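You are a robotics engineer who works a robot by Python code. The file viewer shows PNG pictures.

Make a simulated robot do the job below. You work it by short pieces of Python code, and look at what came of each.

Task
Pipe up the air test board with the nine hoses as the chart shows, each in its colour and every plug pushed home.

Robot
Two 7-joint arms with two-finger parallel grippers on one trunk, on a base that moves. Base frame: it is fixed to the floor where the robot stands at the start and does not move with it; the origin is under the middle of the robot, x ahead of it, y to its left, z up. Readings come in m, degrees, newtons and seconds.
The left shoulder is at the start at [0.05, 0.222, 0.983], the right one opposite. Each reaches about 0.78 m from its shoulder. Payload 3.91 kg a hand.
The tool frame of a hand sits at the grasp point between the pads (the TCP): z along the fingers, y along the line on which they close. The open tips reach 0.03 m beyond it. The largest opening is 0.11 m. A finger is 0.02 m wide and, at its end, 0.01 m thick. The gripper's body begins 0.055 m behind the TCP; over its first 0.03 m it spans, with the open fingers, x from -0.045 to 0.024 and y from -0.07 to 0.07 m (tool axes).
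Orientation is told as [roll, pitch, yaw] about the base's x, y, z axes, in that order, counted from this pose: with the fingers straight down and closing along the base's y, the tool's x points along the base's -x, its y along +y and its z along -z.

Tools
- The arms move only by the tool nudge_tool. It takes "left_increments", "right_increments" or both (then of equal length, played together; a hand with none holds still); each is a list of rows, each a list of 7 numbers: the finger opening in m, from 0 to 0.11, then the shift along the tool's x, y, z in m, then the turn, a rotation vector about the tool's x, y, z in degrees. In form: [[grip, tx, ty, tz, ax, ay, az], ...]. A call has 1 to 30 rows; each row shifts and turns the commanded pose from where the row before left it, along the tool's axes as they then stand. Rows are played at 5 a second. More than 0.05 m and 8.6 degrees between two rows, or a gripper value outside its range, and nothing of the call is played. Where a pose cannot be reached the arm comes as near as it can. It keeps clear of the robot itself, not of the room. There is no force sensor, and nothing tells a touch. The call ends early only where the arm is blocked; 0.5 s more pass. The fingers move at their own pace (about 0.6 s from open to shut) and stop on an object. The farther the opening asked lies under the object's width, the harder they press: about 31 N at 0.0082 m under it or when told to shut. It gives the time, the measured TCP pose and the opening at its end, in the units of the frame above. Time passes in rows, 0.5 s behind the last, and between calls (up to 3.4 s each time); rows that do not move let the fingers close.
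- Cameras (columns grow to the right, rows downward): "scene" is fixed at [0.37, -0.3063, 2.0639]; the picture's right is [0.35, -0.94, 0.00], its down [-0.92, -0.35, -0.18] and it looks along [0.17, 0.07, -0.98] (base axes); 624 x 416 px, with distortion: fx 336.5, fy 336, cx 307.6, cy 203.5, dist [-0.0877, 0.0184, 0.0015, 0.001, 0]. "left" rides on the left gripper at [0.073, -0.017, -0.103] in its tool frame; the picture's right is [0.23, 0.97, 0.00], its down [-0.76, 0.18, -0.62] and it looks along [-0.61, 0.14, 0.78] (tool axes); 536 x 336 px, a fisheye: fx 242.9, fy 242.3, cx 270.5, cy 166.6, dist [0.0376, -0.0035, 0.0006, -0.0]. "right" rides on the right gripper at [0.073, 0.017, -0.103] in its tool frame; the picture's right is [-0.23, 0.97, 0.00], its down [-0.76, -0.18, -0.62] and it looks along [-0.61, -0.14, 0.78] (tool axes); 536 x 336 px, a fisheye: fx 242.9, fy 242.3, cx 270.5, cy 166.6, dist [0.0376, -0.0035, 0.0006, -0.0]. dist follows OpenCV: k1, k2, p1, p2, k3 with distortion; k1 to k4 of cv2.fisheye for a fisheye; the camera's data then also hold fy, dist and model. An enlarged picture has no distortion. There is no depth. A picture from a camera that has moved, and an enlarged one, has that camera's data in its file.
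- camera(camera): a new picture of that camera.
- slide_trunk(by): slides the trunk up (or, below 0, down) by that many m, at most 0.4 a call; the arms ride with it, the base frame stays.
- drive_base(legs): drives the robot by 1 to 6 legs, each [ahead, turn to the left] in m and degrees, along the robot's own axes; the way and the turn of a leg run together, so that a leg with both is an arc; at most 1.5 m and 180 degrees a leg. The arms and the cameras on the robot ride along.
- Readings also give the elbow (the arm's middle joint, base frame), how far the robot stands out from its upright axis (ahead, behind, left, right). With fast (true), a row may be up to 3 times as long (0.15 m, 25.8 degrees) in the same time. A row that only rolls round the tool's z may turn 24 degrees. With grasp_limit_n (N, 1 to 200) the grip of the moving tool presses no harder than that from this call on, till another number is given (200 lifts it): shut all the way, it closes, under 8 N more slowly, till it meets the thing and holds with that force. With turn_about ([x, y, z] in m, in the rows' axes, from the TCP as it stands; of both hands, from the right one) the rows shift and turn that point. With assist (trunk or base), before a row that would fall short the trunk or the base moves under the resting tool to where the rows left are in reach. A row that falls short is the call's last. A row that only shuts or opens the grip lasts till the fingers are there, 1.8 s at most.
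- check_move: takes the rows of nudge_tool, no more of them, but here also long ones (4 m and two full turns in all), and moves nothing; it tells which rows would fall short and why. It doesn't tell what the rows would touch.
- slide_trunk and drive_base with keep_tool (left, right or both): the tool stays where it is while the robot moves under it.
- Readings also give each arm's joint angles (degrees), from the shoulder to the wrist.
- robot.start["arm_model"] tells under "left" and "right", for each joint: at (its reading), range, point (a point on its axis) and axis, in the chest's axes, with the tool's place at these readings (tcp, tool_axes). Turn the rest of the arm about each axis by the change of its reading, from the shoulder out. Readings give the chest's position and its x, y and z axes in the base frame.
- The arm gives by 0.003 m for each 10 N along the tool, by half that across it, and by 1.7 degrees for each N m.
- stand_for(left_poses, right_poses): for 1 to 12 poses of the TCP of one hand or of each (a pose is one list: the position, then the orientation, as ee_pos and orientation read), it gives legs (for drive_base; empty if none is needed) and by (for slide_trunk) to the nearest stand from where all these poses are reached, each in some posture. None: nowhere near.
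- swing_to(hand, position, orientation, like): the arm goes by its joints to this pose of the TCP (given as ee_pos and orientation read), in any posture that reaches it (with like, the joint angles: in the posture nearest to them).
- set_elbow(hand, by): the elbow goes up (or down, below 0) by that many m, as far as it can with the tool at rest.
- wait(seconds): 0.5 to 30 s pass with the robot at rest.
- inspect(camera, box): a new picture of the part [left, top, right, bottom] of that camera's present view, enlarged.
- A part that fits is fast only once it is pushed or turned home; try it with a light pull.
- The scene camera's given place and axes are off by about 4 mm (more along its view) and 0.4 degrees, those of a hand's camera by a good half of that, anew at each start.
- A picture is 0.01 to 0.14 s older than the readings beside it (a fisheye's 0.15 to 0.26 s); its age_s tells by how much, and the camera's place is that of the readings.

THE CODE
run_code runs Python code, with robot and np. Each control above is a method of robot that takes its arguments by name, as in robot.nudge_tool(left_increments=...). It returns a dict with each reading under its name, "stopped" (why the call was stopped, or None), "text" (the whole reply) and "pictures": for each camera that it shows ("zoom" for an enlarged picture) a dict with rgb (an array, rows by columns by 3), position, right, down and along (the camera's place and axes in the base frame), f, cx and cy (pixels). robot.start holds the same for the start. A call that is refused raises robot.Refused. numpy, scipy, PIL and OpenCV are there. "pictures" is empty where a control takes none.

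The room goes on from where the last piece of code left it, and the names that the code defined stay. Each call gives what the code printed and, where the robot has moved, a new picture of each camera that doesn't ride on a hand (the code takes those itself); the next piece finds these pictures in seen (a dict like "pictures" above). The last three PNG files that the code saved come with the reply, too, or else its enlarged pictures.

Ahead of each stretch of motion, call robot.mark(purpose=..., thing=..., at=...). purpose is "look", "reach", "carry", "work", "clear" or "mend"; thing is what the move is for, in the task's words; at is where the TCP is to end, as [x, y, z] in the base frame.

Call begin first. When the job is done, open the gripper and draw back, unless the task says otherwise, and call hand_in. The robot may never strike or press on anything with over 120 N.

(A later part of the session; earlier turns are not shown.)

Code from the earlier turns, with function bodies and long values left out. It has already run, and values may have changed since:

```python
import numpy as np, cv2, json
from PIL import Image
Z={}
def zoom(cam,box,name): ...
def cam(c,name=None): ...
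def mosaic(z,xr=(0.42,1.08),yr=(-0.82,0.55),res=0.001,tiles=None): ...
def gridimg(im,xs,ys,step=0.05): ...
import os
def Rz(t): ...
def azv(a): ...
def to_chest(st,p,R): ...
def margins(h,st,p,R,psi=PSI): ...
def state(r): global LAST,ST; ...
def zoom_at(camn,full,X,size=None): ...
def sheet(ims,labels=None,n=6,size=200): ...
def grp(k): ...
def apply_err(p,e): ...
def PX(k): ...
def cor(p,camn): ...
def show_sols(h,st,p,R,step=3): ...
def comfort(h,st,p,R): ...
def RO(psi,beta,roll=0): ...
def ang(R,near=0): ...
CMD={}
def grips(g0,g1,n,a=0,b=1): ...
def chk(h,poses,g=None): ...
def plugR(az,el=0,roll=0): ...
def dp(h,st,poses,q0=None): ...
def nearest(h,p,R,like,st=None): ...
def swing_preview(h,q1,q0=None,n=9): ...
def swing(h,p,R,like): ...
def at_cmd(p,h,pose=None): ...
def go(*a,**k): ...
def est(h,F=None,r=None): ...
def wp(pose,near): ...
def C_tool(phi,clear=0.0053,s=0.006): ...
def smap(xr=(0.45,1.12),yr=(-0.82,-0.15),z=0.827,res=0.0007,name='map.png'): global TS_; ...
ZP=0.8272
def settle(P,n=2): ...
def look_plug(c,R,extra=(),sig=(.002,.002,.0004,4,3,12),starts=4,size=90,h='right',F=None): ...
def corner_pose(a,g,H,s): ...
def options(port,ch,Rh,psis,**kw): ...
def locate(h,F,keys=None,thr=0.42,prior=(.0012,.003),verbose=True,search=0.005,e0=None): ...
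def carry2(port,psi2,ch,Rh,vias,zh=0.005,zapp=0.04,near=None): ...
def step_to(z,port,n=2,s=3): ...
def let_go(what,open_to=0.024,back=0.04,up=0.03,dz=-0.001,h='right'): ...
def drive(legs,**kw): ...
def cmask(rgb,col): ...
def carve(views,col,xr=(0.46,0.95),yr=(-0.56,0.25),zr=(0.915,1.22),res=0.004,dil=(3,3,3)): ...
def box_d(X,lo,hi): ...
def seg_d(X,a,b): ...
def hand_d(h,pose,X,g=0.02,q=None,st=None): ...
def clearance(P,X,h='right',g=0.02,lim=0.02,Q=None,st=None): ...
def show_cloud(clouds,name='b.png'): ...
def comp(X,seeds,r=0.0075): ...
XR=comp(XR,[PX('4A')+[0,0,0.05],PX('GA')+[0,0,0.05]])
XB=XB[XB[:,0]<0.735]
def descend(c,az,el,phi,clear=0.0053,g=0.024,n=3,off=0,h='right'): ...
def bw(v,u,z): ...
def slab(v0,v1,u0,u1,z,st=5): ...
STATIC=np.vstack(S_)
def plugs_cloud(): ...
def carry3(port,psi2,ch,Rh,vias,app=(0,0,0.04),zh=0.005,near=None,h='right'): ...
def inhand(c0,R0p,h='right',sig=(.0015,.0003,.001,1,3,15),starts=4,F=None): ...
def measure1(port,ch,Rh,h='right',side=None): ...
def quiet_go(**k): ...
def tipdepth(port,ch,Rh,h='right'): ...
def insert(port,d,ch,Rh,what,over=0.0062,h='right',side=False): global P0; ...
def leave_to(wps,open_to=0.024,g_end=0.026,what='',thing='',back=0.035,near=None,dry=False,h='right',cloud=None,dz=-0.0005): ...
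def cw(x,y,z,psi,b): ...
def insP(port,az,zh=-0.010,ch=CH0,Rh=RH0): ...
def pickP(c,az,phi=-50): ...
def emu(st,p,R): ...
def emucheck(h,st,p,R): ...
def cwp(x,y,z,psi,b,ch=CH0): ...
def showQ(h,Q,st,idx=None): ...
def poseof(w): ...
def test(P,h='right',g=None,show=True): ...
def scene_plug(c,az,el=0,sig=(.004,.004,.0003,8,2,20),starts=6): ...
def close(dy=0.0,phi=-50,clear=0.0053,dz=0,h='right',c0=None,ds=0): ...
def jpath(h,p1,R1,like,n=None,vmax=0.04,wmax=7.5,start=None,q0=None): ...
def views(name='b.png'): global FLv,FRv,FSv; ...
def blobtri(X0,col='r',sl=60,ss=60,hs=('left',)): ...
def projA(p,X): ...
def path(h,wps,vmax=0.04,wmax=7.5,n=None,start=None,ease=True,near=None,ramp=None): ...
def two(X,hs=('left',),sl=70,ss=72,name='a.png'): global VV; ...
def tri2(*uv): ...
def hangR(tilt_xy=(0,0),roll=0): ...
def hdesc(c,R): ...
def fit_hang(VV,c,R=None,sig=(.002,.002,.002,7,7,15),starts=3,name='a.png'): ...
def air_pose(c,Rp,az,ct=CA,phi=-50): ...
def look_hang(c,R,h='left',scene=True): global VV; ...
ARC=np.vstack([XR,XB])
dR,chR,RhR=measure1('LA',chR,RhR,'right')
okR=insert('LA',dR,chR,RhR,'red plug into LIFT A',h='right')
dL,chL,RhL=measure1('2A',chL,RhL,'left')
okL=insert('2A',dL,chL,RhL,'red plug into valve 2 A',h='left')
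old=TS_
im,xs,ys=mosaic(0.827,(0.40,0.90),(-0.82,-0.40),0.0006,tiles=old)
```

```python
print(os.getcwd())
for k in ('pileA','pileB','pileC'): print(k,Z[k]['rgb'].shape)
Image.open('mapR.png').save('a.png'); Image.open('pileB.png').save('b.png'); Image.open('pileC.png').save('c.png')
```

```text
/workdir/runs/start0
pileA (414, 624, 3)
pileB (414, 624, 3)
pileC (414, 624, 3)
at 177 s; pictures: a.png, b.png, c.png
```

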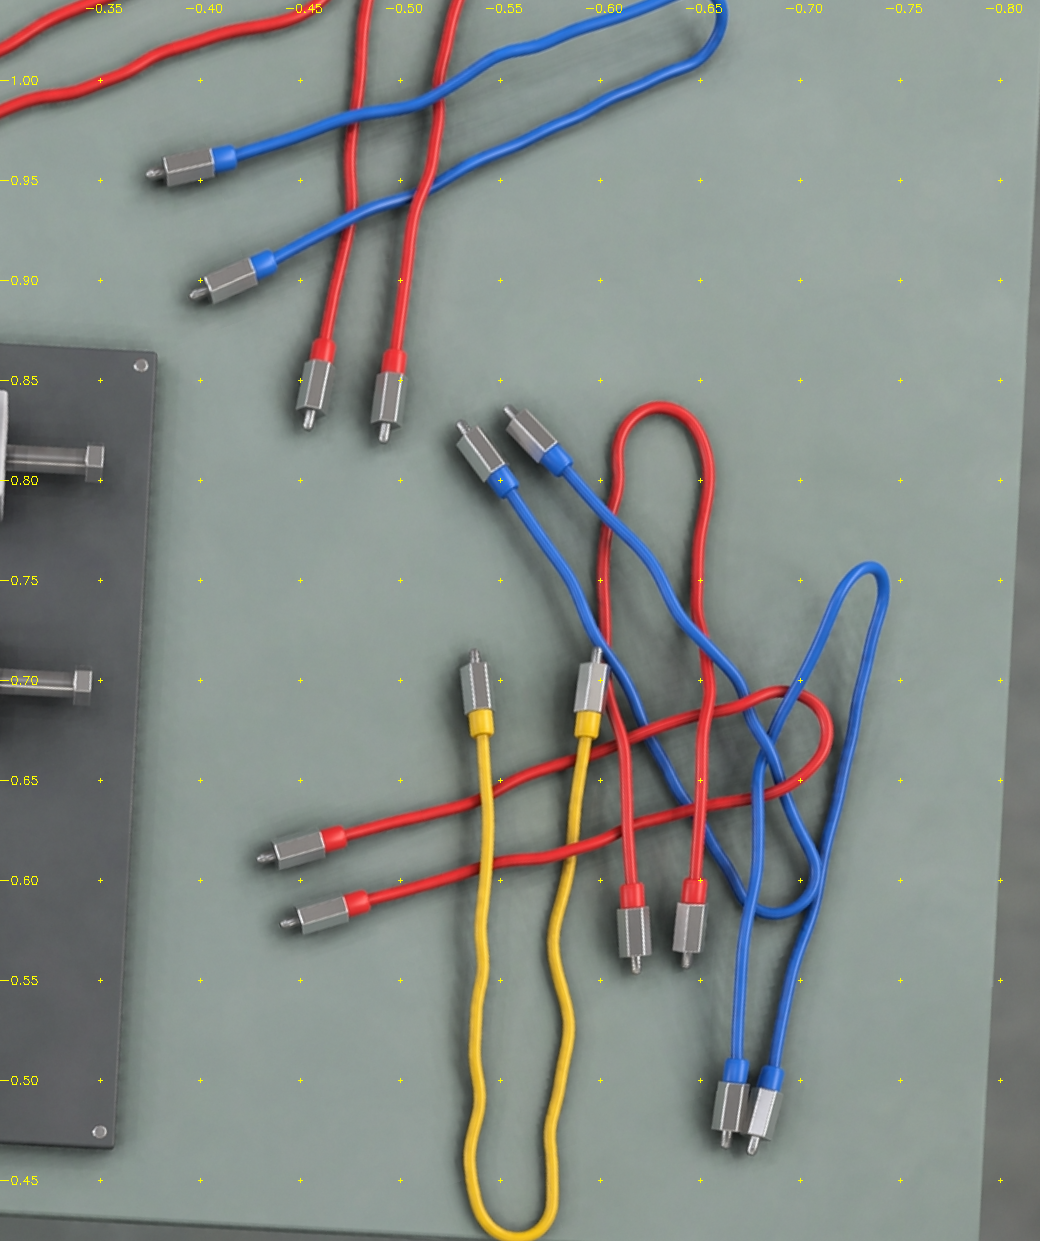

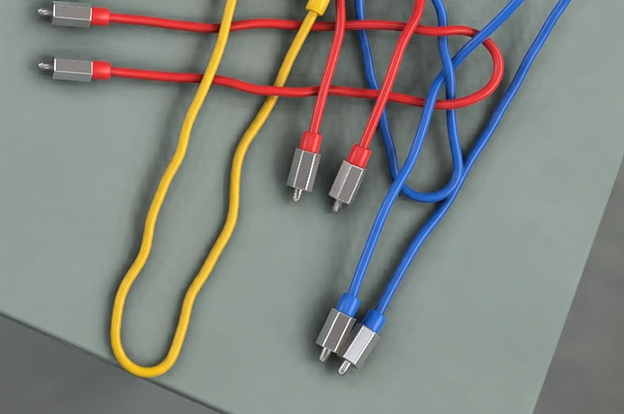

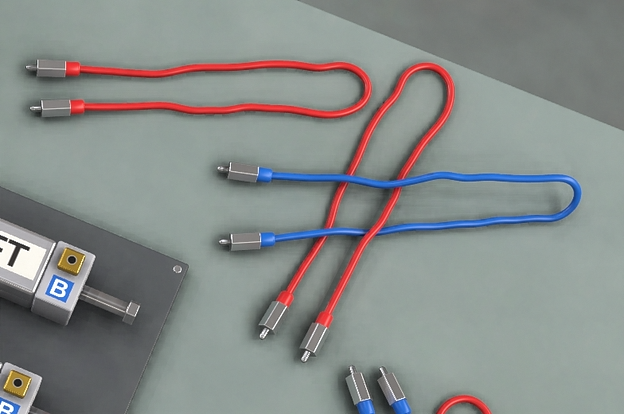

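```python
def dpf(h,st,poses,fam=None,q0=None):
    """dp restricted to one wrist family (sign of j6)"""
    global margins
    m0=margins
    def mm(*a,**k):
        Q,m=m0(*a,**k)
        if Q is not None and fam is not None: m=np.where(Q[...,5]*fam>0,m,-50)
        return Q,m
    margins=mm
    try: return dp(h,st,poses,q0)
    finally: margins=m0
p0=pickP((.485,-.683),165)
for hd,cz in ((54.2,1.12),(54.2,1.2),(44,1.12),(44,1.17),(44,1.21),(36,1.2)):
    S_=(*ST[:2],hd,cz); print(hd,cz,'2B',[comfort('left',S_,*insP('2B',a)) for a in (-45,-50,-55)])
    for fam,ps2,mid in ((1,255,(185,225,255,265)),(-1,-105,(120,20,-60,-70))):
        w=[cwp(0.50,-0.686,0.89,165,35),cwp(0.70,-0.66,1.02,mid[0],0),cwp(0.76,-0.55,1.25,mid[1],-40),cwp(0.55,-0.40,1.33,mid[2],-50),cwp(0.55,-0.12,1.34,mid[3],-50),cwp(0.76,-0.17,1.22,(mid[3]+ps2)/2,-50),wp(insP('LB',75,0.15),ps2),wp(insP('LB',75),ps2)]
        P=path('right',w,start=p0,near=165); cost,Q,mn=dpf('right',S_,P,fam); print('  fam',fam,len(P),int(cost),round(mn))
        if Q is not None and cost<1500: showQ('right',Q,S_,list(range(0,len(Q),9))+[len(Q)-1])
```

```text
54.2 1.12 2B [145, 0, 0]
  fam 1 47 19605 1
  fam -1 59 1000000000 -99
54.2 1.2 2B [0, 0, 0]
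  fam 1 47 532 8
    0 [  43  114 -106  121  -55   50   41] elb [ 0.55 -0.84  1.27]
    9 [ 61 125 -58 120 -79  81  42] elb [ 0.5  -0.87  1.29]
    18 [ 78  97 -19 118 -74  96  22] elb [ 0.59 -0.81  1.22]
    27 [106  40 -53 100 -96  92  33] elb [ 0.65 -0.54  1.28]
    36 [  84   50  -52   77 -100   72   -2] elb [ 0.66 -0.58  1.19]
    45 [ 34  65 -42  83 -95  34 -20] elb [ 0.63 -0.7   1.09]
    46 [ 33  63 -42  81 -95  32 -21] elb [ 0.63 -0.7   1.09]
  fam -1 59 1000000000 -99
44 1.12 2B [95, 125, 180]
  fam 1 47 16246 0
  fam -1 59 1000000000 -99
44 1.17 2B [165, 175, 210]
  fam 1 47 632 6
    0 [ 22 109 -73 123 -55  57  49] elb [ 0.53 -0.88  1.24]
    9 [ 38 109 -27 114 -78  89  46] elb [ 0.52 -0.89  1.25]
    18 [103  73 -40 109 -83 104  24] elb [ 0.61 -0.79  1.21]
    27 [112  26 -57  86 -94  87  26] elb [ 0.61 -0.57  1.28]
    36 [ 99  33 -68  60 -90  67  -8] elb [ 0.63 -0.58  1.22]
    45 [ 51  50 -52  75 -99  42 -21] elb [ 0.62 -0.7   1.05]
    46 [ 50  49 -51  74 -99  41 -22] elb [ 0.62 -0.69  1.05]
  fam -1 59 1000000000 -99
44 1.21 2B [170, 195, 0]
  fam 1 47 485 15
    0 [  6 103 -63 118 -54  51  46] elb [ 0.56 -0.86  1.26]
    9 [ 32 113 -32 116 -79  77  46] elb [ 0.51 -0.88  1.31]
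    18 [ 87  78 -31 117 -83  98  24] elb [ 0.6  -0.81  1.22]
    27 [106  29 -57  94 -97  85  29] elb [ 0.62 -0.57  1.29]
    36 [ 93  36 -67  65 -93  64  -7] elb [ 0.64 -0.59  1.23]
    45 [ 48  47 -51  71 -98  38 -26] elb [ 0.61 -0.69  1.08]
    46 [ 47  46 -51  69 -97  37 -28] elb [ 0.61 -0.69  1.07]
  fam -1 59 1000000000 -99
36 1.2 2B [180, 190, 215]
  fam 1 47 700 6
    0 [  5  94 -48 116 -64  65  58] elb [ 0.51 -0.91  1.21]
    9 [ 46  79 -24 111 -97 108  48] elb [ 0.55 -0.88  1.17]
    18 [ 98  67 -44 111 -85  95  23] elb [ 0.59 -0.82  1.23]
    27 [107  18 -56  84 -97  83  23] elb [ 0.6  -0.58  1.29]
    36 [ 96  20 -68  50 -89  64 -15] elb [ 0.61 -0.58  1.24]
    45 [ 59  36 -62  62 -93  39 -30] elb [ 0.6  -0.68  1.08]
    46 [ 58  35 -62  60 -92  38 -32] elb [ 0.6  -0.68  1.07]
  fam -1 59 1000000000 -99
at 177 s; pictures: none, as the robot has not moved
```

```python
def leave_path(h,wps,back=0.035,near=None,dz=-0.0005,n=None,up=0.006,**kw):
    p,R=CMD[h];p=p+[0,0,dz];a=ang(R,wps[0][1] if near is None else near)
    w=[(p-back*R[:,2]+[0,0,up],*a)]+wps
    return [(p,R)]*3,path(h,w,start=(p,R),near=a[0],n=n,**kw)
A_,PR_=leave_path('right',[(np.array([0.80,-0.36,1.0]),-93,-42),(np.array([0.76,-0.50,0.99]),-98,-25)],near=-93)
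B_,PL_=leave_path('left',[(np.array([0.36,-0.01,1.00]),152,-80)],near=162,n=len(PR_))
test(A_+PR_); test(B_+PL_,'left'); clearance(PR_,np.vstack([STATIC,ARC]),g=0.024)
S2=(*ST[:2],ST[2]-12,1.2)
def carried(p,R,st0,st1):
    pc,Rc=to_chest(st0,p,R);B=Rz(np.array(np.radians(st1[2])));return B@pc+[st1[0],st1[1],st1[3]],B@Rc
print('after base move R',carried(*PR_[-1],ST,S2)[0],'L',carried(*PL_[-1],ST,S2)[0],ang(carried(*PL_[-1],ST,S2)[1],150))
q0=dp('right',ST,PR_,LAST['right_joint angles'])[1][-1]; print(q0.round())
pg,Rg=pickP((.485,-.683),165); show_sols('right',S2,pg+[0,0,0.06],Rg)
```

```text
right 14 341 12 [  -0.   64.   33.  106.   81. -103.  158.] every row is in reach
left 14 108 43 [ 53.  42. -45.  77. -46.  64. -74.] every row is in reach
  min 0.022 finger row 0/11 at [ 0.83 -0.17  0.88] | close: 
after base move R [ 0.7531 -0.6257  1.0705] L [ 0.4637 -0.0633  1.0805] [140. -80.  -0.]
[ -5.  68.  34. 106.  84. -99. 159.]
0 -165 [ 150   53  142  123  161  -42 -160] m 3 elbow [ 0.58 -0.78  1.34]
0 -150 [ 166   63  136  123  142  -48 -143] m 4 elbow [ 0.56 -0.83  1.31]
0 -90 [ -62   60   42  123  102  -94 -114] m 3 elbow [ 0.44 -0.93  1.12]
0 -75 [ -48   50   37  123   96 -107 -112] m 7 elbow [ 0.41 -0.92  1.07]
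0 75 [  64  -12  102  123  -94 -111  117] m 4 elbow [ 0.51 -0.45  1.07]
0 90 [  77   -8  112  123 -101  -98  119] m 14 elbow [ 0.54 -0.45  1.12]
0 105 [  88   -3  121  123 -107  -85  122] m 20 elbow [ 0.57 -0.46  1.18]
0 120 [  99    5  128  123 -115  -72  127] m 19 elbow [ 0.59 -0.49  1.23]
0 135 [ 109   13  134  123 -125  -61  134] m 13 elbow [ 0.6  -0.54  1.28]
0 150 [ 118   23  139  123 -138  -51  145] m 8 elbow [ 0.61 -0.59  1.31]
0 165 [ 128   33  142  123 -155  -43  160] m 5 elbow [ 0.61 -0.65  1.34]
1 -180 [138  43 143 123   3  40   0] m 3 elbow [ 0.6  -0.71  1.34]
1 -165 [150  53 142 123 -19  42  20] m 5 elbow [ 0.58 -0.78  1.34]
1 -150 [166  63 136 123 -38  48  37] m 4 elbow [ 0.56 -0.83  1.31]
1 -90 [-62  60  42 123 -78  94  66] m 3 elbow [ 0.44 -0.93  1.12]
1 -75 [-48  50  37 123 -84 107  68] m 7 elbow [ 0.41 -0.92  1.07]
1 75 [ 64 -12 102 123  86 111 -63] m 4 elbow [ 0.51 -0.45  1.07]
1 90 [ 77  -8 112 123  79  98 -61] m 14 elbow [ 0.54 -0.45  1.12]
1 105 [ 88  -3 121 123  73  85 -58] m 20 elbow [ 0.57 -0.46  1.18]
1 120 [ 99   5 128 123  65  72 -53] m 19 elbow [ 0.59 -0.49  1.23]
1 135 [109  13 134 123  55  61 -46] m 13 elbow [ 0.6  -0.54  1.28]
1 150 [118  23 139 123  42  51 -35] m 8 elbow [ 0.61 -0.59  1.31]
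1 165 [128  33 142 123  25  43 -20] m 5 elbow [ 0.61 -0.65  1.34]
2 -165 [ -30  127  -38  123  161  -42 -160] m 3 elbow [ 0.58 -0.78  1.34]
2 -150 [ -14  117  -44  123  142  -48 -143] m 21 elbow [ 0.56 -0.83  1.31]
2 -135 [  13  109  -62  123  128  -58 -131] m 21 elbow [ 0.53 -0.88  1.28]
2 -120 [  56  106  -95  123  118  -69 -123] m 21 elbow [ 0.5  -0.91  1.23]
2 -105 [  95  111 -125  123  109  -81 -118] m 21 elbow [ 0.47 -0.93  1.18]
2 -90 [ 118  120 -138  123  102  -94 -114] m 8 elbow [ 0.44 -0.93  1.12]
2 -75 [ 132  130 -143  123   96 -107 -112] m 4 elbow [ 0.41 -0.92  1.07]
3 -180 [-42 137 -37 123   3  40   0] m 9 elbow [ 0.6  -0.71  1.34]
3 -165 [-30 127 -38 123 -19  42  20] m 20 elbow [ 0.58 -0.78  1.34]
3 -150 [-14 117 -44 123 -38  48  37] m 21 elbow [ 0.56 -0.83  1.31]
3 -135 [ 13 109 -62 123 -52  58  49] m 21 elbow [ 0.53 -0.88  1.28]
3 -120 [ 56 106 -95 123 -62  69  57] m 21 elbow [ 0.5  -0.91  1.23]
3 -105 [  95  111 -125  123  -71   81   62] m 21 elbow [ 0.47 -0.93  1.18]
3 -90 [ 118  120 -138  123  -78   94   66] m 8 elbow [ 0.44 -0.93  1.12]
3 -75 [ 132  130 -143  123  -84  107   68] m 4 elbow [ 0.41 -0.92  1.07]
at 177 s; pictures: scene
```

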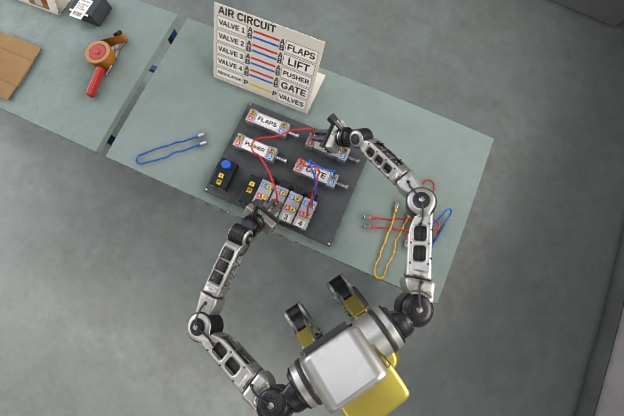

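```python
pl_,Rl_=carried(np.array([0.385,0.03,1.08]),RO(142,-80),S2,ST); print(pl_,ang(Rl_,150))
B_,PL_=leave_path('left',[(pl_,*ang(Rl_,150))],near=162,n=len(PR_))
if test(B_+PL_,'left'):
    robot.mark(purpose='clear',thing='red hose seated in LIFT A and valve 2 A',at=PR_[-1][0].tolist())
    n=len(PR_); go(right=A_+PR_,left=B_+PL_,gr=[0,0.024,0.024]+[0.024]*n,gl=[0,0.024,0.024]+[0.024]*3+grips(0.024,0.05,n-3))
    robot.mark(purpose='reach',thing='blue hose plug for LIFT B',at=(pg+[0,0,0.06]).tolist())
    r=state(robot.slide_trunk(by=1.2-ST[3])); print(r['stopped'],ST)
    r=drive([[0,-12]]); print({h:CMD[h][0] for h in CMD}); views()
```

```text
[0.2636 0.0649 0.9995] [154. -80.   0.]
left 14 156 35 [ 53.  49. -39.  63. -42.  80. -81.] every row is in reach
right t=180.7 cmd [ 0.76 -0.5   0.99] err mm [1.6 0.4 1.2] deg [ 0.1  -0.01  0.3 ] w 0.0238 q [ 123  100 -110  105   97  -80  158] elb [ 0.59 -0.81  1.1 ] chest 1.120
left t=180.7 cmd [0.2636 0.0649 0.9995] err mm [ 1.3 -0.9  0.7] deg [0.17 0.14 0.19] w 0.0504 q [ 56  51 -46  63 -37  78 -83] elb [-0.07 -0.09  1.02] chest 1.120
None (0.1584, -0.5301, 54.2, 1.1992)
stand [ 0.1559 -0.526  42.3     1.1992] None t 183.7
{'left': array([0.3857, 0.029 , 1.0798]), 'right': array([ 0.7553, -0.6238,  1.0711])}
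at 184 s; pictures: scene, b.png
```

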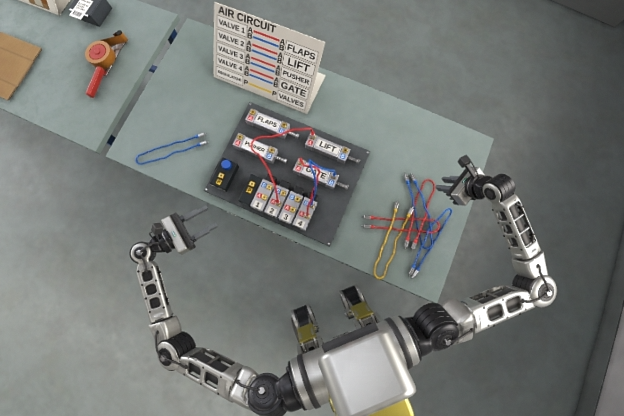

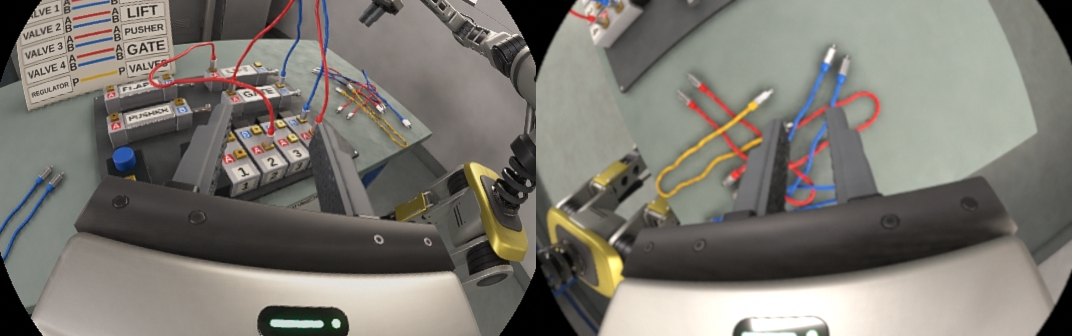

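```python
eL,_,_=locate('left',cam('left'))
zl=apply_err(at_cmd(zoom_at('left',FLv,np.array([0.7,-0.07,0.97]),200),'left'),eL)
zs=cor(zoom_at('scene',FSv,np.array([0.7,-0.1,0.95]),180),'scene')
X2=carve([zs,zl],'r',xr=(0.5,0.9),yr=(-0.2,0.15),zr=(0.885,1.1),res=0.003,dil=(3,3)); X2=comp(X2,[PX('2A')+[0,0,0.04],PX('LA')+[0,0,0.04]],0.006)
show_cloud([(X2,(255,60,60)),(XR,(200,120,60)),(XB,(60,120,255))],'c.png')
Image.fromarray(np.hstack([zl['rgb'],cv2.resize(zs['rgb'],None,fx=536/zs['rgb'].shape[0],fy=536/zs['rgb'].shape[0])])).save('a.png')
for x in np.arange(0.54,0.86,0.025):
    s=X2[np.abs(X2[:,0]-x)<0.004]; 
    if len(s): print(round(x,3),s[:,1].min().round(3),s[:,1].max().round(3),s[:,2].min().round(3),s[:,2].max().round(3))
```

```text
left cam shift mm [-0.14  0.46  0.37] deg [-0.03 -0.09 -0.02] FA:0.2 FB:0.3 PA:0.2 PB:0.0 1A:0.3 2B:0.2
0.54 -0.134 -0.113 0.903 0.963
0.565 -0.128 -0.119 0.945 0.969
0.59 -0.113 -0.095 0.966 1.074
0.615 -0.086 -0.074 0.969 0.993
0.64 -0.062 -0.041 0.966 1.032
0.665 -0.032 0.007 0.954 1.008
0.69 0.013 0.025 0.945 0.984
0.715 0.004 0.025 0.939 0.972
0.74 -0.05 0.019 0.912 0.975
0.765 -0.074 0.001 0.888 0.975
0.79 -0.098 -0.032 0.885 0.966
0.815 -0.158 -0.113 0.909 0.957
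0.84 -0.158 -0.158 0.897 0.897
at 184 s; pictures: c.png, a.png
```

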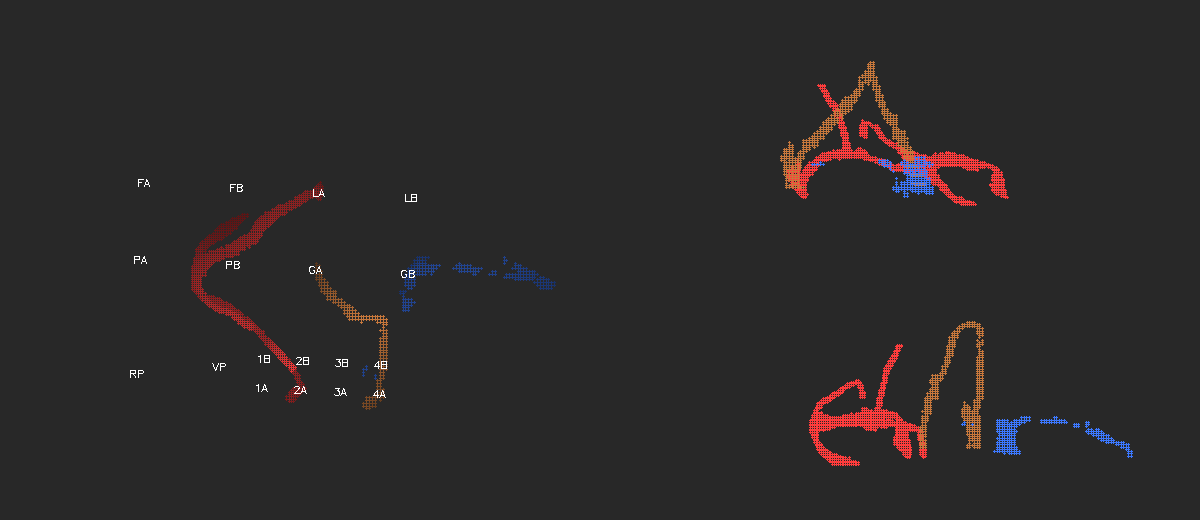

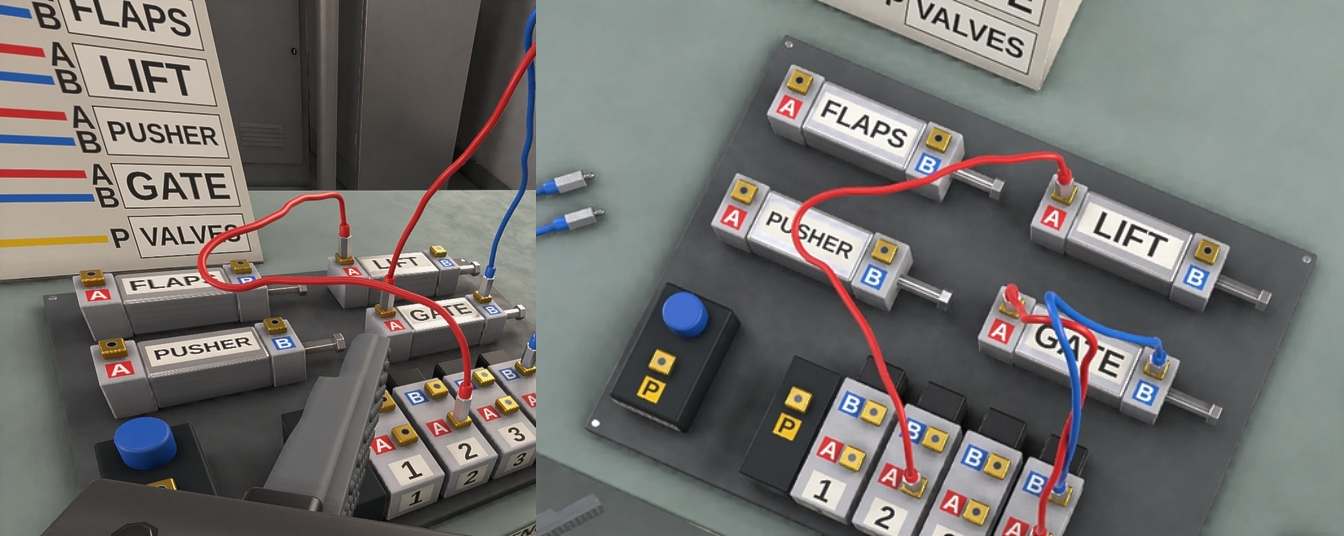

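```python
cb,Rb,v1,zb=scene_plug([0.485,-0.683,ZP],165,sig=(.003,.003,.001,6,4,20),starts=10)
ca,Ra,v2,za=scene_plug([0.489,-0.667,ZP],173,sig=(.003,.003,.001,6,4,20),starts=10)
Image.fromarray(sheet([v1,v2],None,2,400)).save('a.png')
pg,Rg=pickP(cb,165); q1=nearest('right',pg+[0,0,0.06],Rg,[13,109,-62,123,-52,58,49]); print(q1.round()); swing_preview('right',q1)
smap((0.40,0.90),(-0.82,-0.40),res=0.0006,name='map.png')
```

```text
scene c [ 0.4868 -0.6847  0.8272] az 166.3 el -6.0 roll 12 sc 0.405
scene c [ 0.4901 -0.6693  0.8273] az 174.0 el -5.7 roll 13 sc 0.431
[ 15. 109. -64. 122. -52.  59.  47.]
  tcp [ 0.75 -0.62  1.07] z [ 0.1  0.4 -0.9] elb [ 0.53 -0.89  1.18] wr [ 0.73 -0.7   1.24]
  tcp [ 0.81 -0.64  1.05] z [ 0.5  0.3 -0.8] elb [ 0.52 -0.9   1.18] wr [ 0.72 -0.7   1.21]
  tcp [ 0.84 -0.64  1.06] z [ 0.7  0.3 -0.7] elb [ 0.51 -0.9   1.19] wr [ 0.71 -0.7   1.18]
  tcp [ 0.85 -0.62  1.06] z [ 0.8  0.4 -0.5] elb [ 0.5  -0.91  1.2 ] wr [ 0.7  -0.7   1.15]
  tcp [ 0.82 -0.59  1.06] z [ 0.7  0.6 -0.4] elb [ 0.5  -0.91  1.22] wr [ 0.69 -0.71  1.13]
  tcp [ 0.76 -0.56  1.03] z [ 0.4  0.8 -0.4] elb [ 0.5  -0.91  1.24] wr [ 0.67 -0.71  1.11]
  tcp [ 0.67 -0.56  0.98] z [ 0.1  0.8 -0.6] elb [ 0.51 -0.9   1.25] wr [ 0.66 -0.71  1.09]
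  tcp [ 0.58 -0.6   0.93] z [-0.3  0.6 -0.7] elb [ 0.52 -0.89  1.27] wr [ 0.64 -0.72  1.07]
  tcp [ 0.5  -0.69  0.91] z [-0.6  0.2 -0.8] elb [ 0.53 -0.88  1.28] wr [ 0.62 -0.72  1.06]
at 184 s; pictures: a.png, map.png
```

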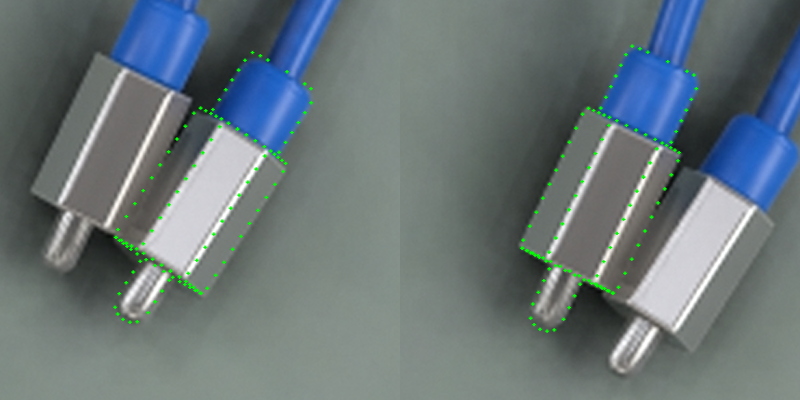

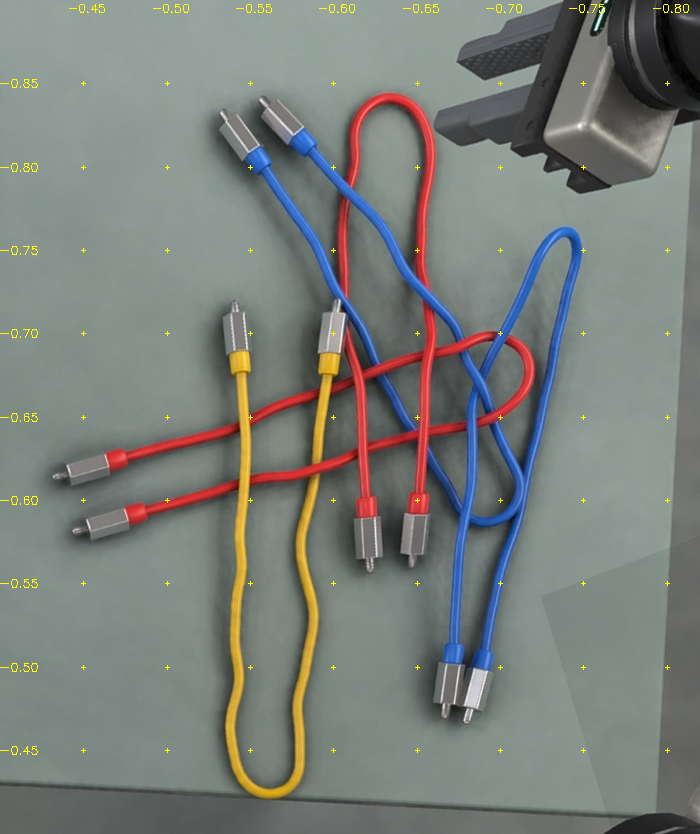

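```python
azb=167; Rg=RO(azb,40); pg=np.array([*cb[:2],ZP])-Rg@C_tool(-50,0.004)
ph=pg-0.030*azv(azb)+0.0057*Rg[:,1]+[0,0,0.035]; print(azv(azb),ph)
swing('right',ph,Rg,q1); 
r=robot.wait(seconds=0.5) if False else None
F=cam('right'); print(F.get('age_s'), est('right',F))
cb1,Rb1,vis,v=look_plug(cb,Rb,sig=(.002,.002,.0005,4,4,15),starts=6,F=F); ca1,Ra1,vis2,v2=look_plug(ca,Ra,sig=(.002,.002,.0005,4,4,15),starts=6,F=F)
Image.fromarray(sheet(vis+vis2+[F['rgb'][:,100:436]],None,3,400)).save('b.png')
```

```text
[-0.9744  0.225   0.    ] [ 0.5318 -0.701   0.8871]
right t 188.0 None err [ 1.2 -1.2  0. ] [ 0.1   0.08 -0.16] q [ 14 103 -62 112 -53  63  44] elb [ 0.54 -0.88  1.25] chest 1.203 {}
0.213 [[ 1.2  -1.22  0.    0.1   0.08 -0.16]
 [ 0.32 -1.62 -0.27  0.11  0.06 -0.32]
 [-0.39  0.72  0.74  0.17  0.23 -0.19]]
c [ 0.4857 -0.6851  0.8274] az 165.3 el -0.7 roll 15 sc 0.238
c [ 0.4872 -0.6684  0.8277] az 175.7 el -8.5 roll 10 sc 0.206
at 188 s; pictures: scene, b.png
```

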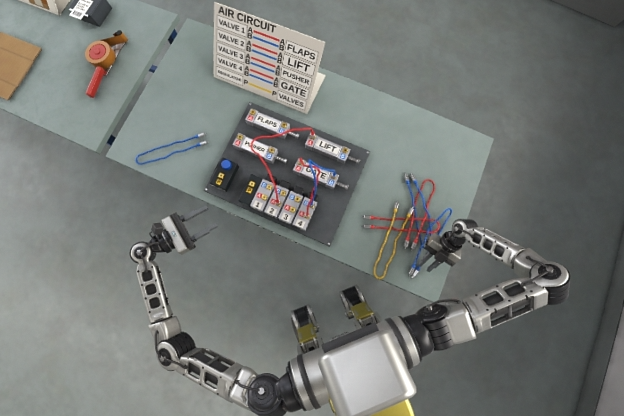

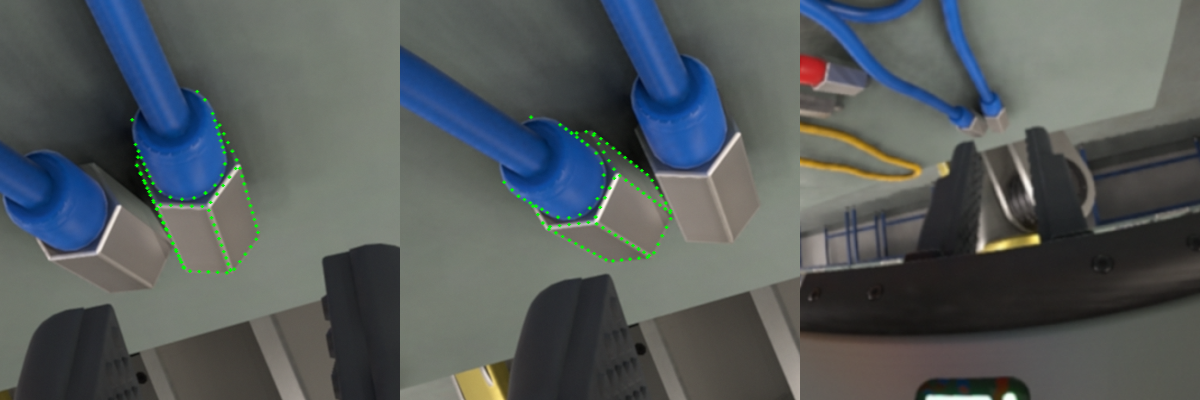

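```python
azb=165.5; Rg=RO(azb,40); pg=np.array([*cb1[:2],ZP])-Rg@C_tool(-50,0.004); ey=Rg[:,1]; ex=azv(azb)
p1=pg-0.030*ex+0.0053*ey
P=[(p1+[0,0,0.017],Rg),(p1+[0,0,0.005],Rg),(p1,Rg),(p1,Rg),(p1-0.003*ey,Rg),(p1-0.0053*ey+0.002*ex,Rg),(p1-0.0053*ey+0.004*ex,Rg),(p1-0.0053*ey+0.004*ex,Rg)]
robot.mark(purpose='reach',thing='blue hose plug, parting it from its neighbour',at=pg.tolist())
go(right=P,gr=[0.024]*4+[0.036,0.05,0.05,0.05],free=False)
F=cam('right'); cb2,Rb2,vis,v=look_plug(cb1,Rb1,sig=(.002,.002,.0005,4,4,15),starts=6,F=F)
Image.fromarray(sheet(vis+[F['rgb'][:,100:436]],None,2,500)).save('b.png')
```

```text
right t=190.3 cmd [ 0.5278 -0.696   0.8521] err mm [ 0.3  0.3 -0.6] deg [ 0.03  0.1  -0.  ] w 0.0503 q [ 12  97 -63 109 -56  60  46] elb [ 0.54 -0.88  1.22] chest 1.203
c [ 0.4849 -0.6862  0.8272] az 165.3 el -0.9 roll 8 sc 0.233
at 190 s; pictures: scene, b.png
```

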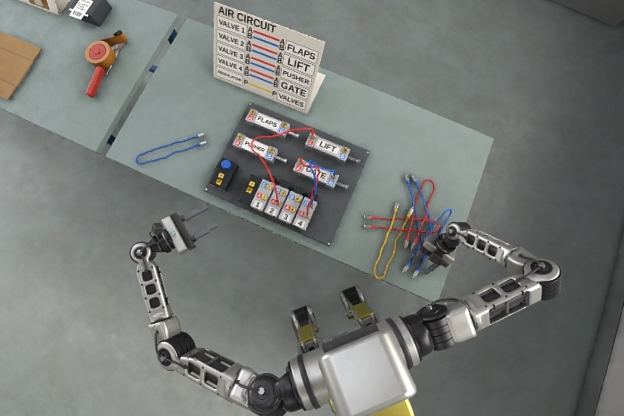

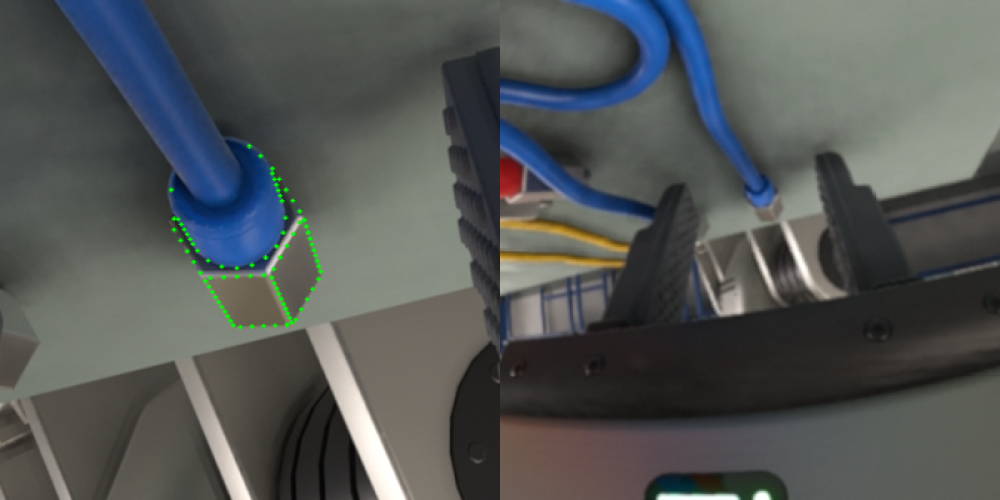

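```python
def descend(c,az,el,phi,clear=0.0053,g=0.024,n=3,off=0,h='right',roll=0):
    b=90-abs(phi)+el; R=RO(az,b); pg=np.asarray(c)-R@C_tool(phi,clear)+R[:,1]*off
    P=path(h,[(pg,az,b)],n=n,ease=False,near=az); go(**{h:settle(P),'gr' if h=='right' else 'gl':g},free=False)
    c1,R1,vis,v=look_plug(c,plugR(az,el,roll),sig=(.0015,.002,.0012,4,4,15),h=h); ct=R.T@(c1-pg); f=np.radians(abs(phi)); k=ct-[0.0098,0,0.0295]
    print('in tool',(ct*1e3).round(1),'above corner %.1f, ahead %.1f'%(-(k[0]*np.cos(f)+k[2]*np.sin(f))*1e3,(-k[0]*np.sin(f)+k[2]*np.cos(f))*1e3))
    Image.fromarray(sheet(vis+[v['rgb']],None,2,400)).save('b.png'); return ct
ct=descend(cb2,165.3,0,-50,clear=0.0048,g=0.025,roll=8)
```

```text
right t=191.4 cmd [ 0.5018 -0.6906  0.8513] err mm [ 0.5  0.7 -0.4] deg [0.03 0.1  0.2 ] w 0.0257 q [ 11  98 -65 114 -58  55  48] elb [ 0.54 -0.88  1.23] chest 1.203
c [ 0.4837 -0.69    0.8278] az 155.5 el 6.1 roll 16 sc 0.083
in tool [ 1.6  4.  29.4] above corner 5.4, ahead 6.2
at 191 s; pictures: scene, b.png
```

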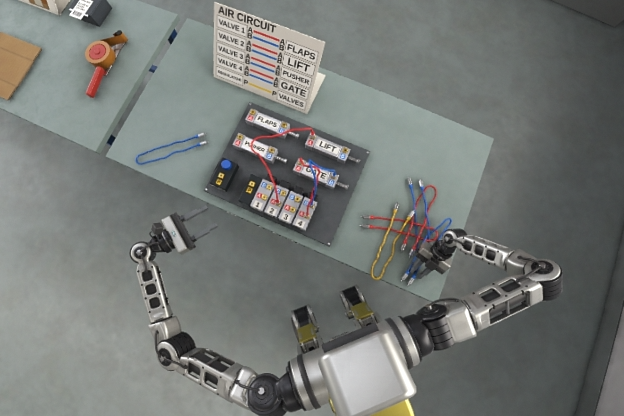

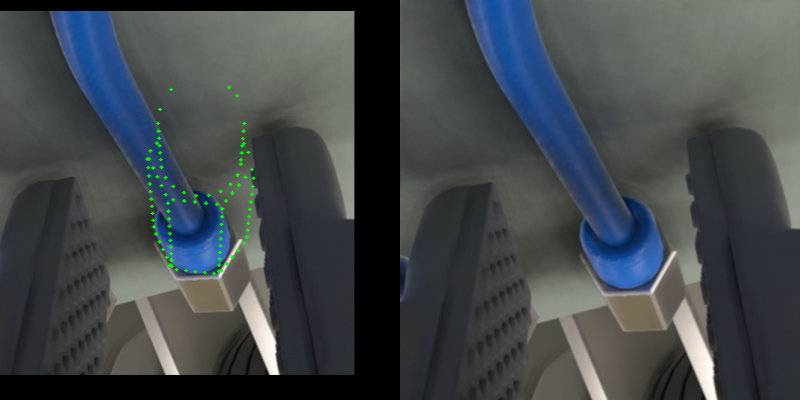

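```python
smap((0.36,0.90),(-0.82,-0.38),res=0.0006,name='map.png')
F=cam('right'); cg=cb2+0.024*ex
cb3,Rb3,vis,v=look_plug(cg,Rb2,sig=(.005,.005,.0005,5,4,15),starts=12,F=F)
Image.fromarray(sheet(vis+[F['rgb'][:,100:436]],None,2,500)).save('b.png')
```

```text
c [ 0.4538 -0.6783  0.8274] az 164.1 el -0.2 roll 9 sc 0.231
at 191 s; pictures: map.png, b.png
```

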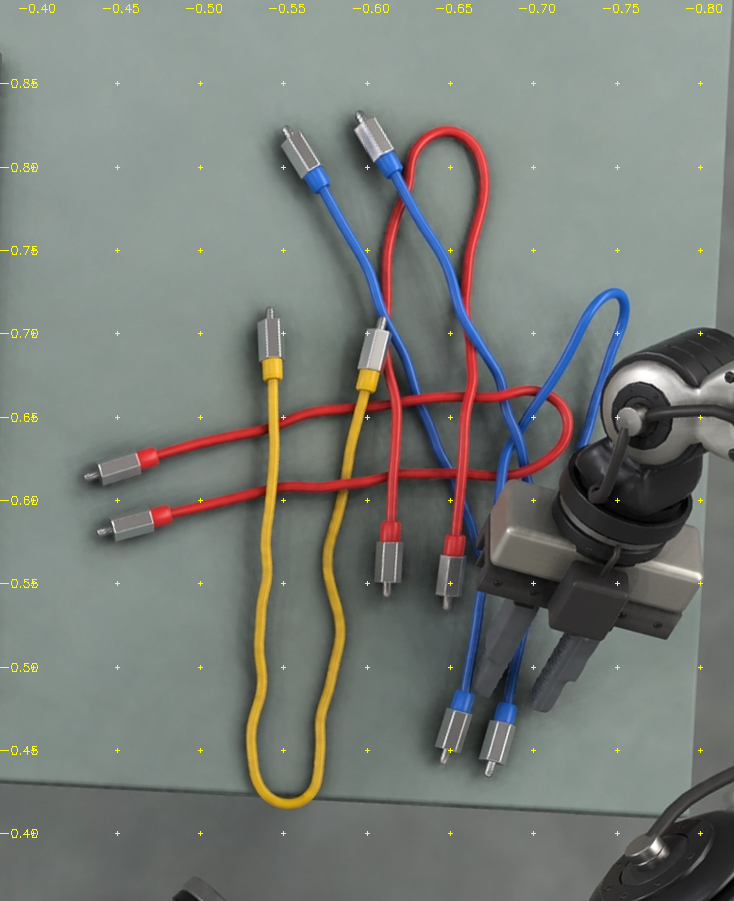

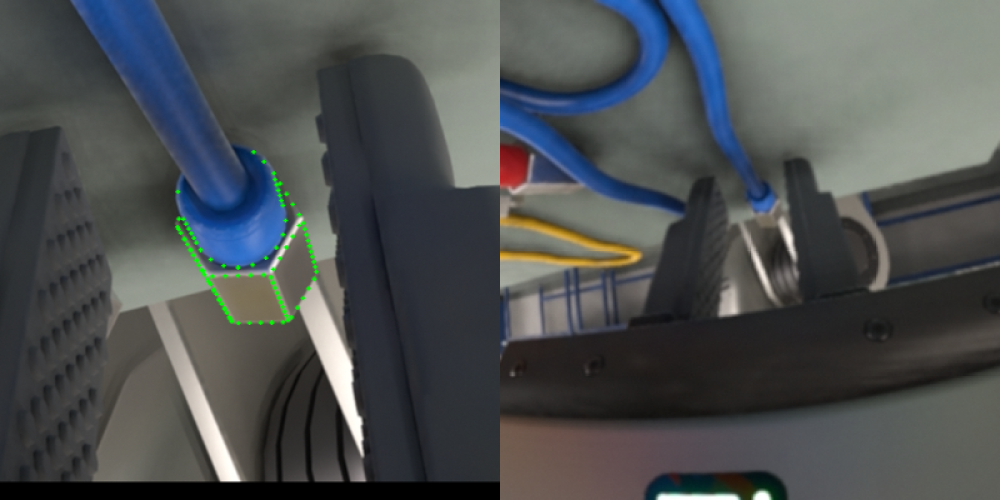

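```python
azb=165.3; pg=np.array([*cb3[:2],ZP])-Rg@C_tool(-50,0.0048); p,R=CMD['right']
P=[(p-0.002*ex+[0,0,0.007],R),(p-0.001*ex+[0,0,0.016],R),((p+pg)/2+[0,0,0.018],R),(pg+[0,0,0.017],R),(pg+[0,0,0.016],R),(pg+[0,0,0.016],R)]
robot.mark(purpose='mend',thing='blue hose plug, which slid ahead',at=pg.tolist())
go(right=P,gr=[0.025,0.025,0.019,0.019,0.019,0.019],free=False)
F=cam('right'); cb4,Rb4,vis,v=look_plug(cb3,Rb3,sig=(.002,.002,.0005,4,4,15),starts=6,F=F)
ca4,Ra4,vis2,v2=look_plug(np.array([0.459,-0.653,0.8275]),plugR(165,-5,10),sig=(.003,.003,.0007,6,4,15),starts=8,F=F)
print('lateral',(cb4-CMD['right'][0])@ey,(ca4-CMD['right'][0])@ey)
Image.fromarray(sheet(vis+vis2+[F['rgb'][:,100:436]],None,3,400)).save('b.png')
```

```text
right t=192.8 cmd [ 0.4707 -0.6827  0.8673] err mm [ 0.5 -0.5 -0.8] deg [ 0.  -0.  -0.1] w 0.0193 q [ 10 102 -66 123 -60  50  52] elb [ 0.54 -0.88  1.25] chest 1.203
c [ 0.4544 -0.6774  0.8275] az 164.5 el 0.7 roll 12 sc 0.263
c [ 0.4631 -0.6511  0.8281] az 172.0 el -8.1 roll 8 sc 0.215
lateral -0.0010999950204533834 -0.028724544042402454
at 193 s; pictures: scene, b.png
```

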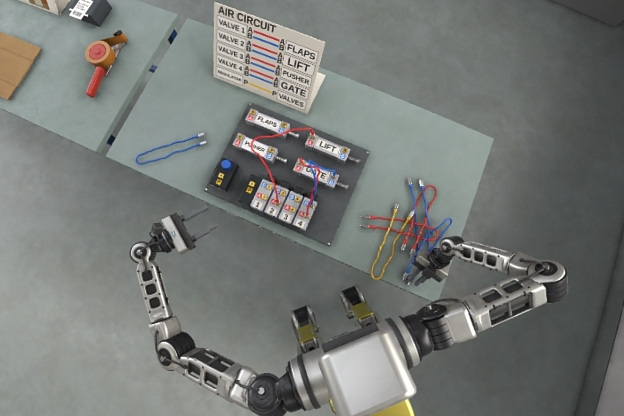

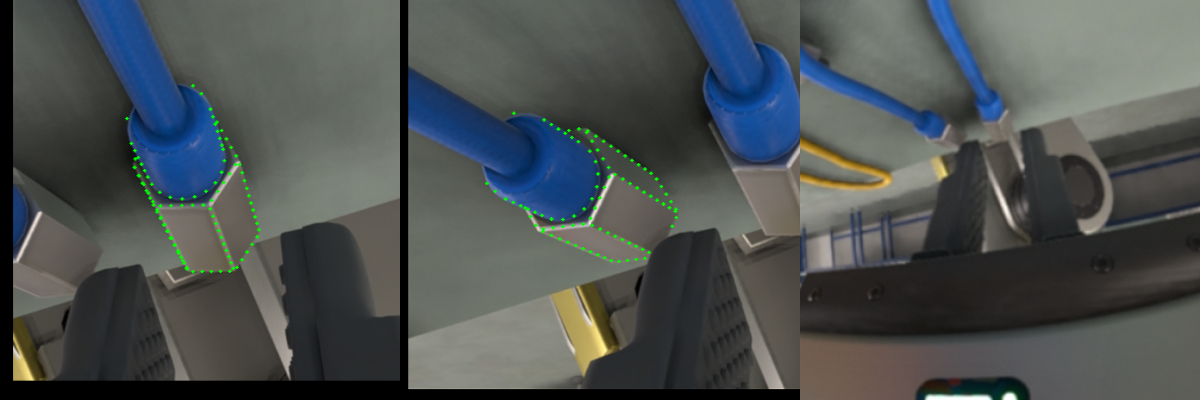

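```python
robot.mark(purpose='reach',thing='blue hose plug for LIFT B',at=pg.tolist())
ct=descend(np.array([*cb4[:2],ZP]),165.0,0,-50,clear=0.0050,g=0.019,roll=12,off=0.0003)
```

```text
right t=193.9 cmd [ 0.4712 -0.6822  0.8511] err mm [ 0.5 -1.8 -0.1] deg [-0.  -0.  -0.1] w 0.0193 q [  9  99 -66 120 -61  50  52] elb [ 0.54 -0.88  1.23] chest 1.203
c [ 0.4548 -0.6769  0.8278] az 164.2 el -0.1 roll 10 sc 0.270
in tool [ 1.8 -0.8 28.9] above corner 5.6, ahead 5.7
at 194 s; pictures: scene, b.png
```

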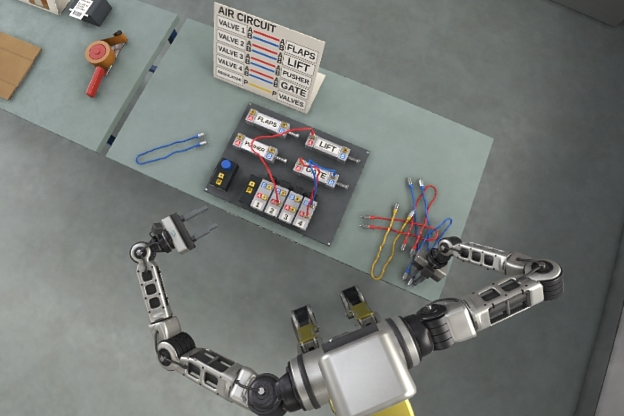

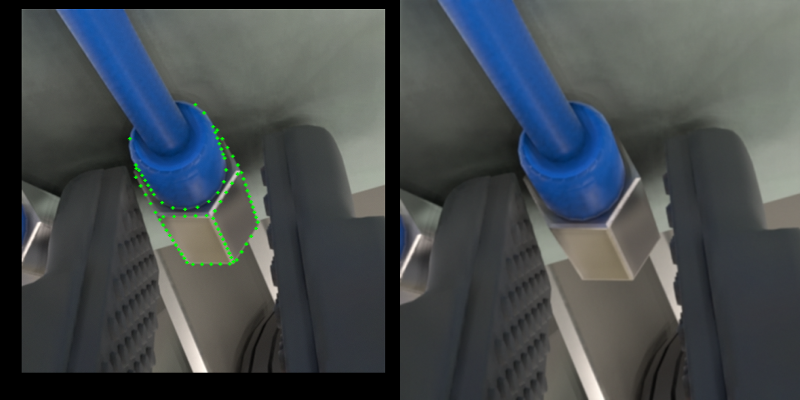

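```python
chR,RhR=close(dy=-0.0007,dz=0.0)
c=CMD['right'][0]+CMD['right'][1]@chR
PR_=path('right',[cwp(c[0]+0.02,c[1]-0.004,0.88,166,36,chR),cwp(0.61,-0.68,1.05,182,0,chR),cwp(0.71,-0.63,1.23,212,-38,chR),cwp(0.73,-0.56,1.34,240,-50,chR)],near=165,ramp=(3,5),vmax=0.036)
test(PR_); cost,Q,mn=dp('right',ST,PR_,LAST['right_joint angles']); showQ('right',Q,ST)
```

```text
right t=194.8 cmd [ 0.4714 -0.6815  0.8511] err mm [-0.5 -1.   0.5] deg [-0.  -0.  -0.1] w 0.0127 q [  9  99 -66 120 -61  50  53] elb [ 0.54 -0.88  1.23] chest 1.203
right in hand c [ 1.72  0.03 29.78] phi -50.0 side -0.4 roll -28 tip [-15.13  -0.13  43.92] sc 0.265
right 22 215 11 [ 32. 118.   1.  98. -50.  69.  -8.] every row is in reach
    0 [ 18 101 -74 122 -62  52  53] elb [ 0.54 -0.88  1.24]
    4 [ 15 123 -53 132 -56  56  53] elb [ 0.5  -0.87  1.35]
    8 [ 34 131 -40 132 -64  69  52] elb [ 0.43 -0.89  1.37]
    13 [ 47 132 -28 126 -69  67  33] elb [ 0.4  -0.91  1.35]
    17 [ 47 119 -14 110 -62  69   8] elb [ 0.45 -0.91  1.31]
    21 [ 32 118   1  98 -50  69  -8] elb [ 0.48 -0.89  1.33]
at 195 s; pictures: scene, a.png
```

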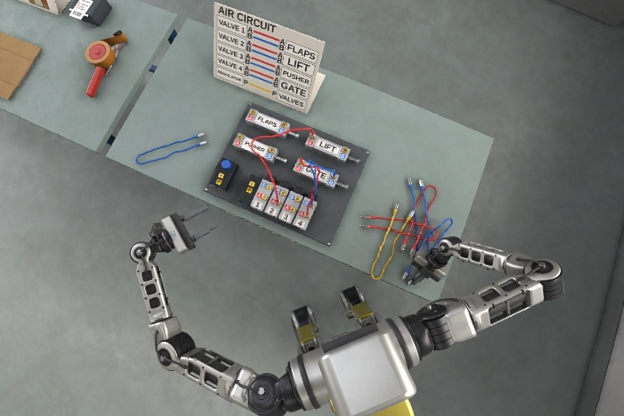

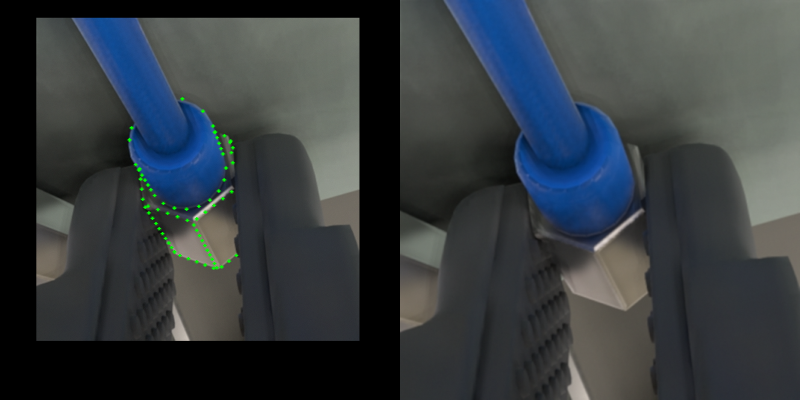

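```python
W2=[cwp(0.60,-0.45,1.34,250,-50,chR),cwp(0.51,-0.33,1.34,262,-50,chR),cwp(0.52,-0.20,1.34,270,-50,chR),cwp(0.56,-0.10,1.34,272,-50,chR),cwp(0.72,-0.11,1.24,268,-50,chR),cwp(0.82,-0.23,1.10,260,-50,chR),wp(insP('LB',78,0.05,chR,RhR),258),wp(insP('LB',78,-0.016,chR,RhR),258)]
print(chk('right',PR_[2::3]+[poseof(w) for w in W2])[:400])
robot.mark(purpose='carry',thing='blue hose out of the pile',at=PR_[-1][0].tolist())
go(right=PR_); views()
```

```text
every row is in reach
right t=199.6 cmd [ 0.718  -0.5807  1.3578] err mm [ 0.1  0.2 -0.9] deg [-0.09  0.05  0.  ] w 0.0127 q [ 30 114   6  98 -54  72  -5] elb [ 0.49 -0.89  1.32] chest 1.200
at 200 s; pictures: scene, b.png
```

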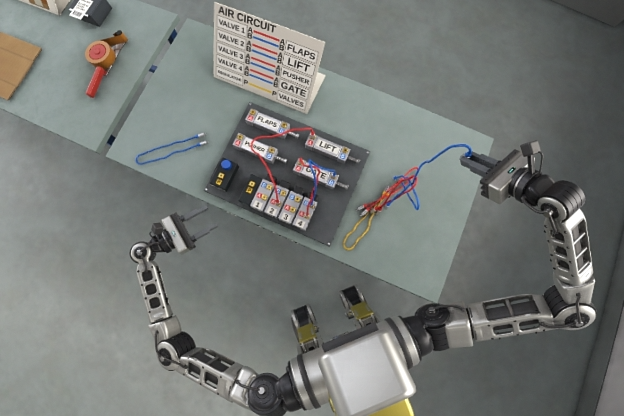

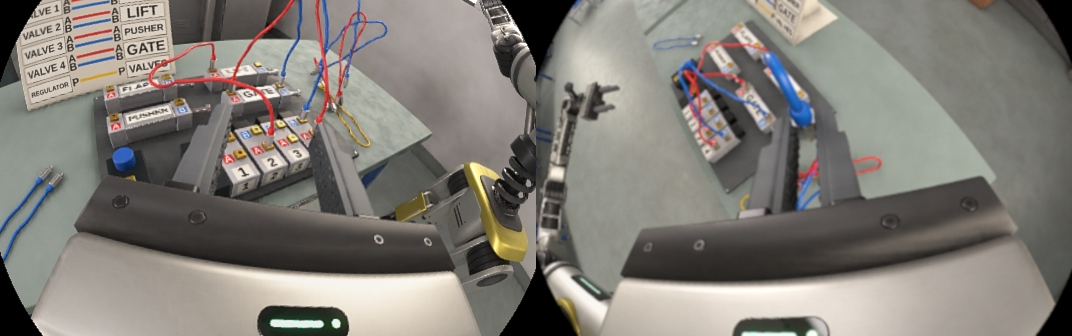

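```python
views()
zl=zoom('left',[290,0,430,150],'t1'); zs=zoom('scene',[330,135,480,260],'t2'); zr=zoom('right',[190,110,370,240],'t3')
```

```text
t1 603.8 -32.1 577.2 (536, 536, 3)
t2 1084.9 -9.3 227.5 (414, 624, 3)
t3 672.6 237.0 241.5 (536, 536, 3)
at 203 s; pictures: t1.png, t2.png, t3.png
```

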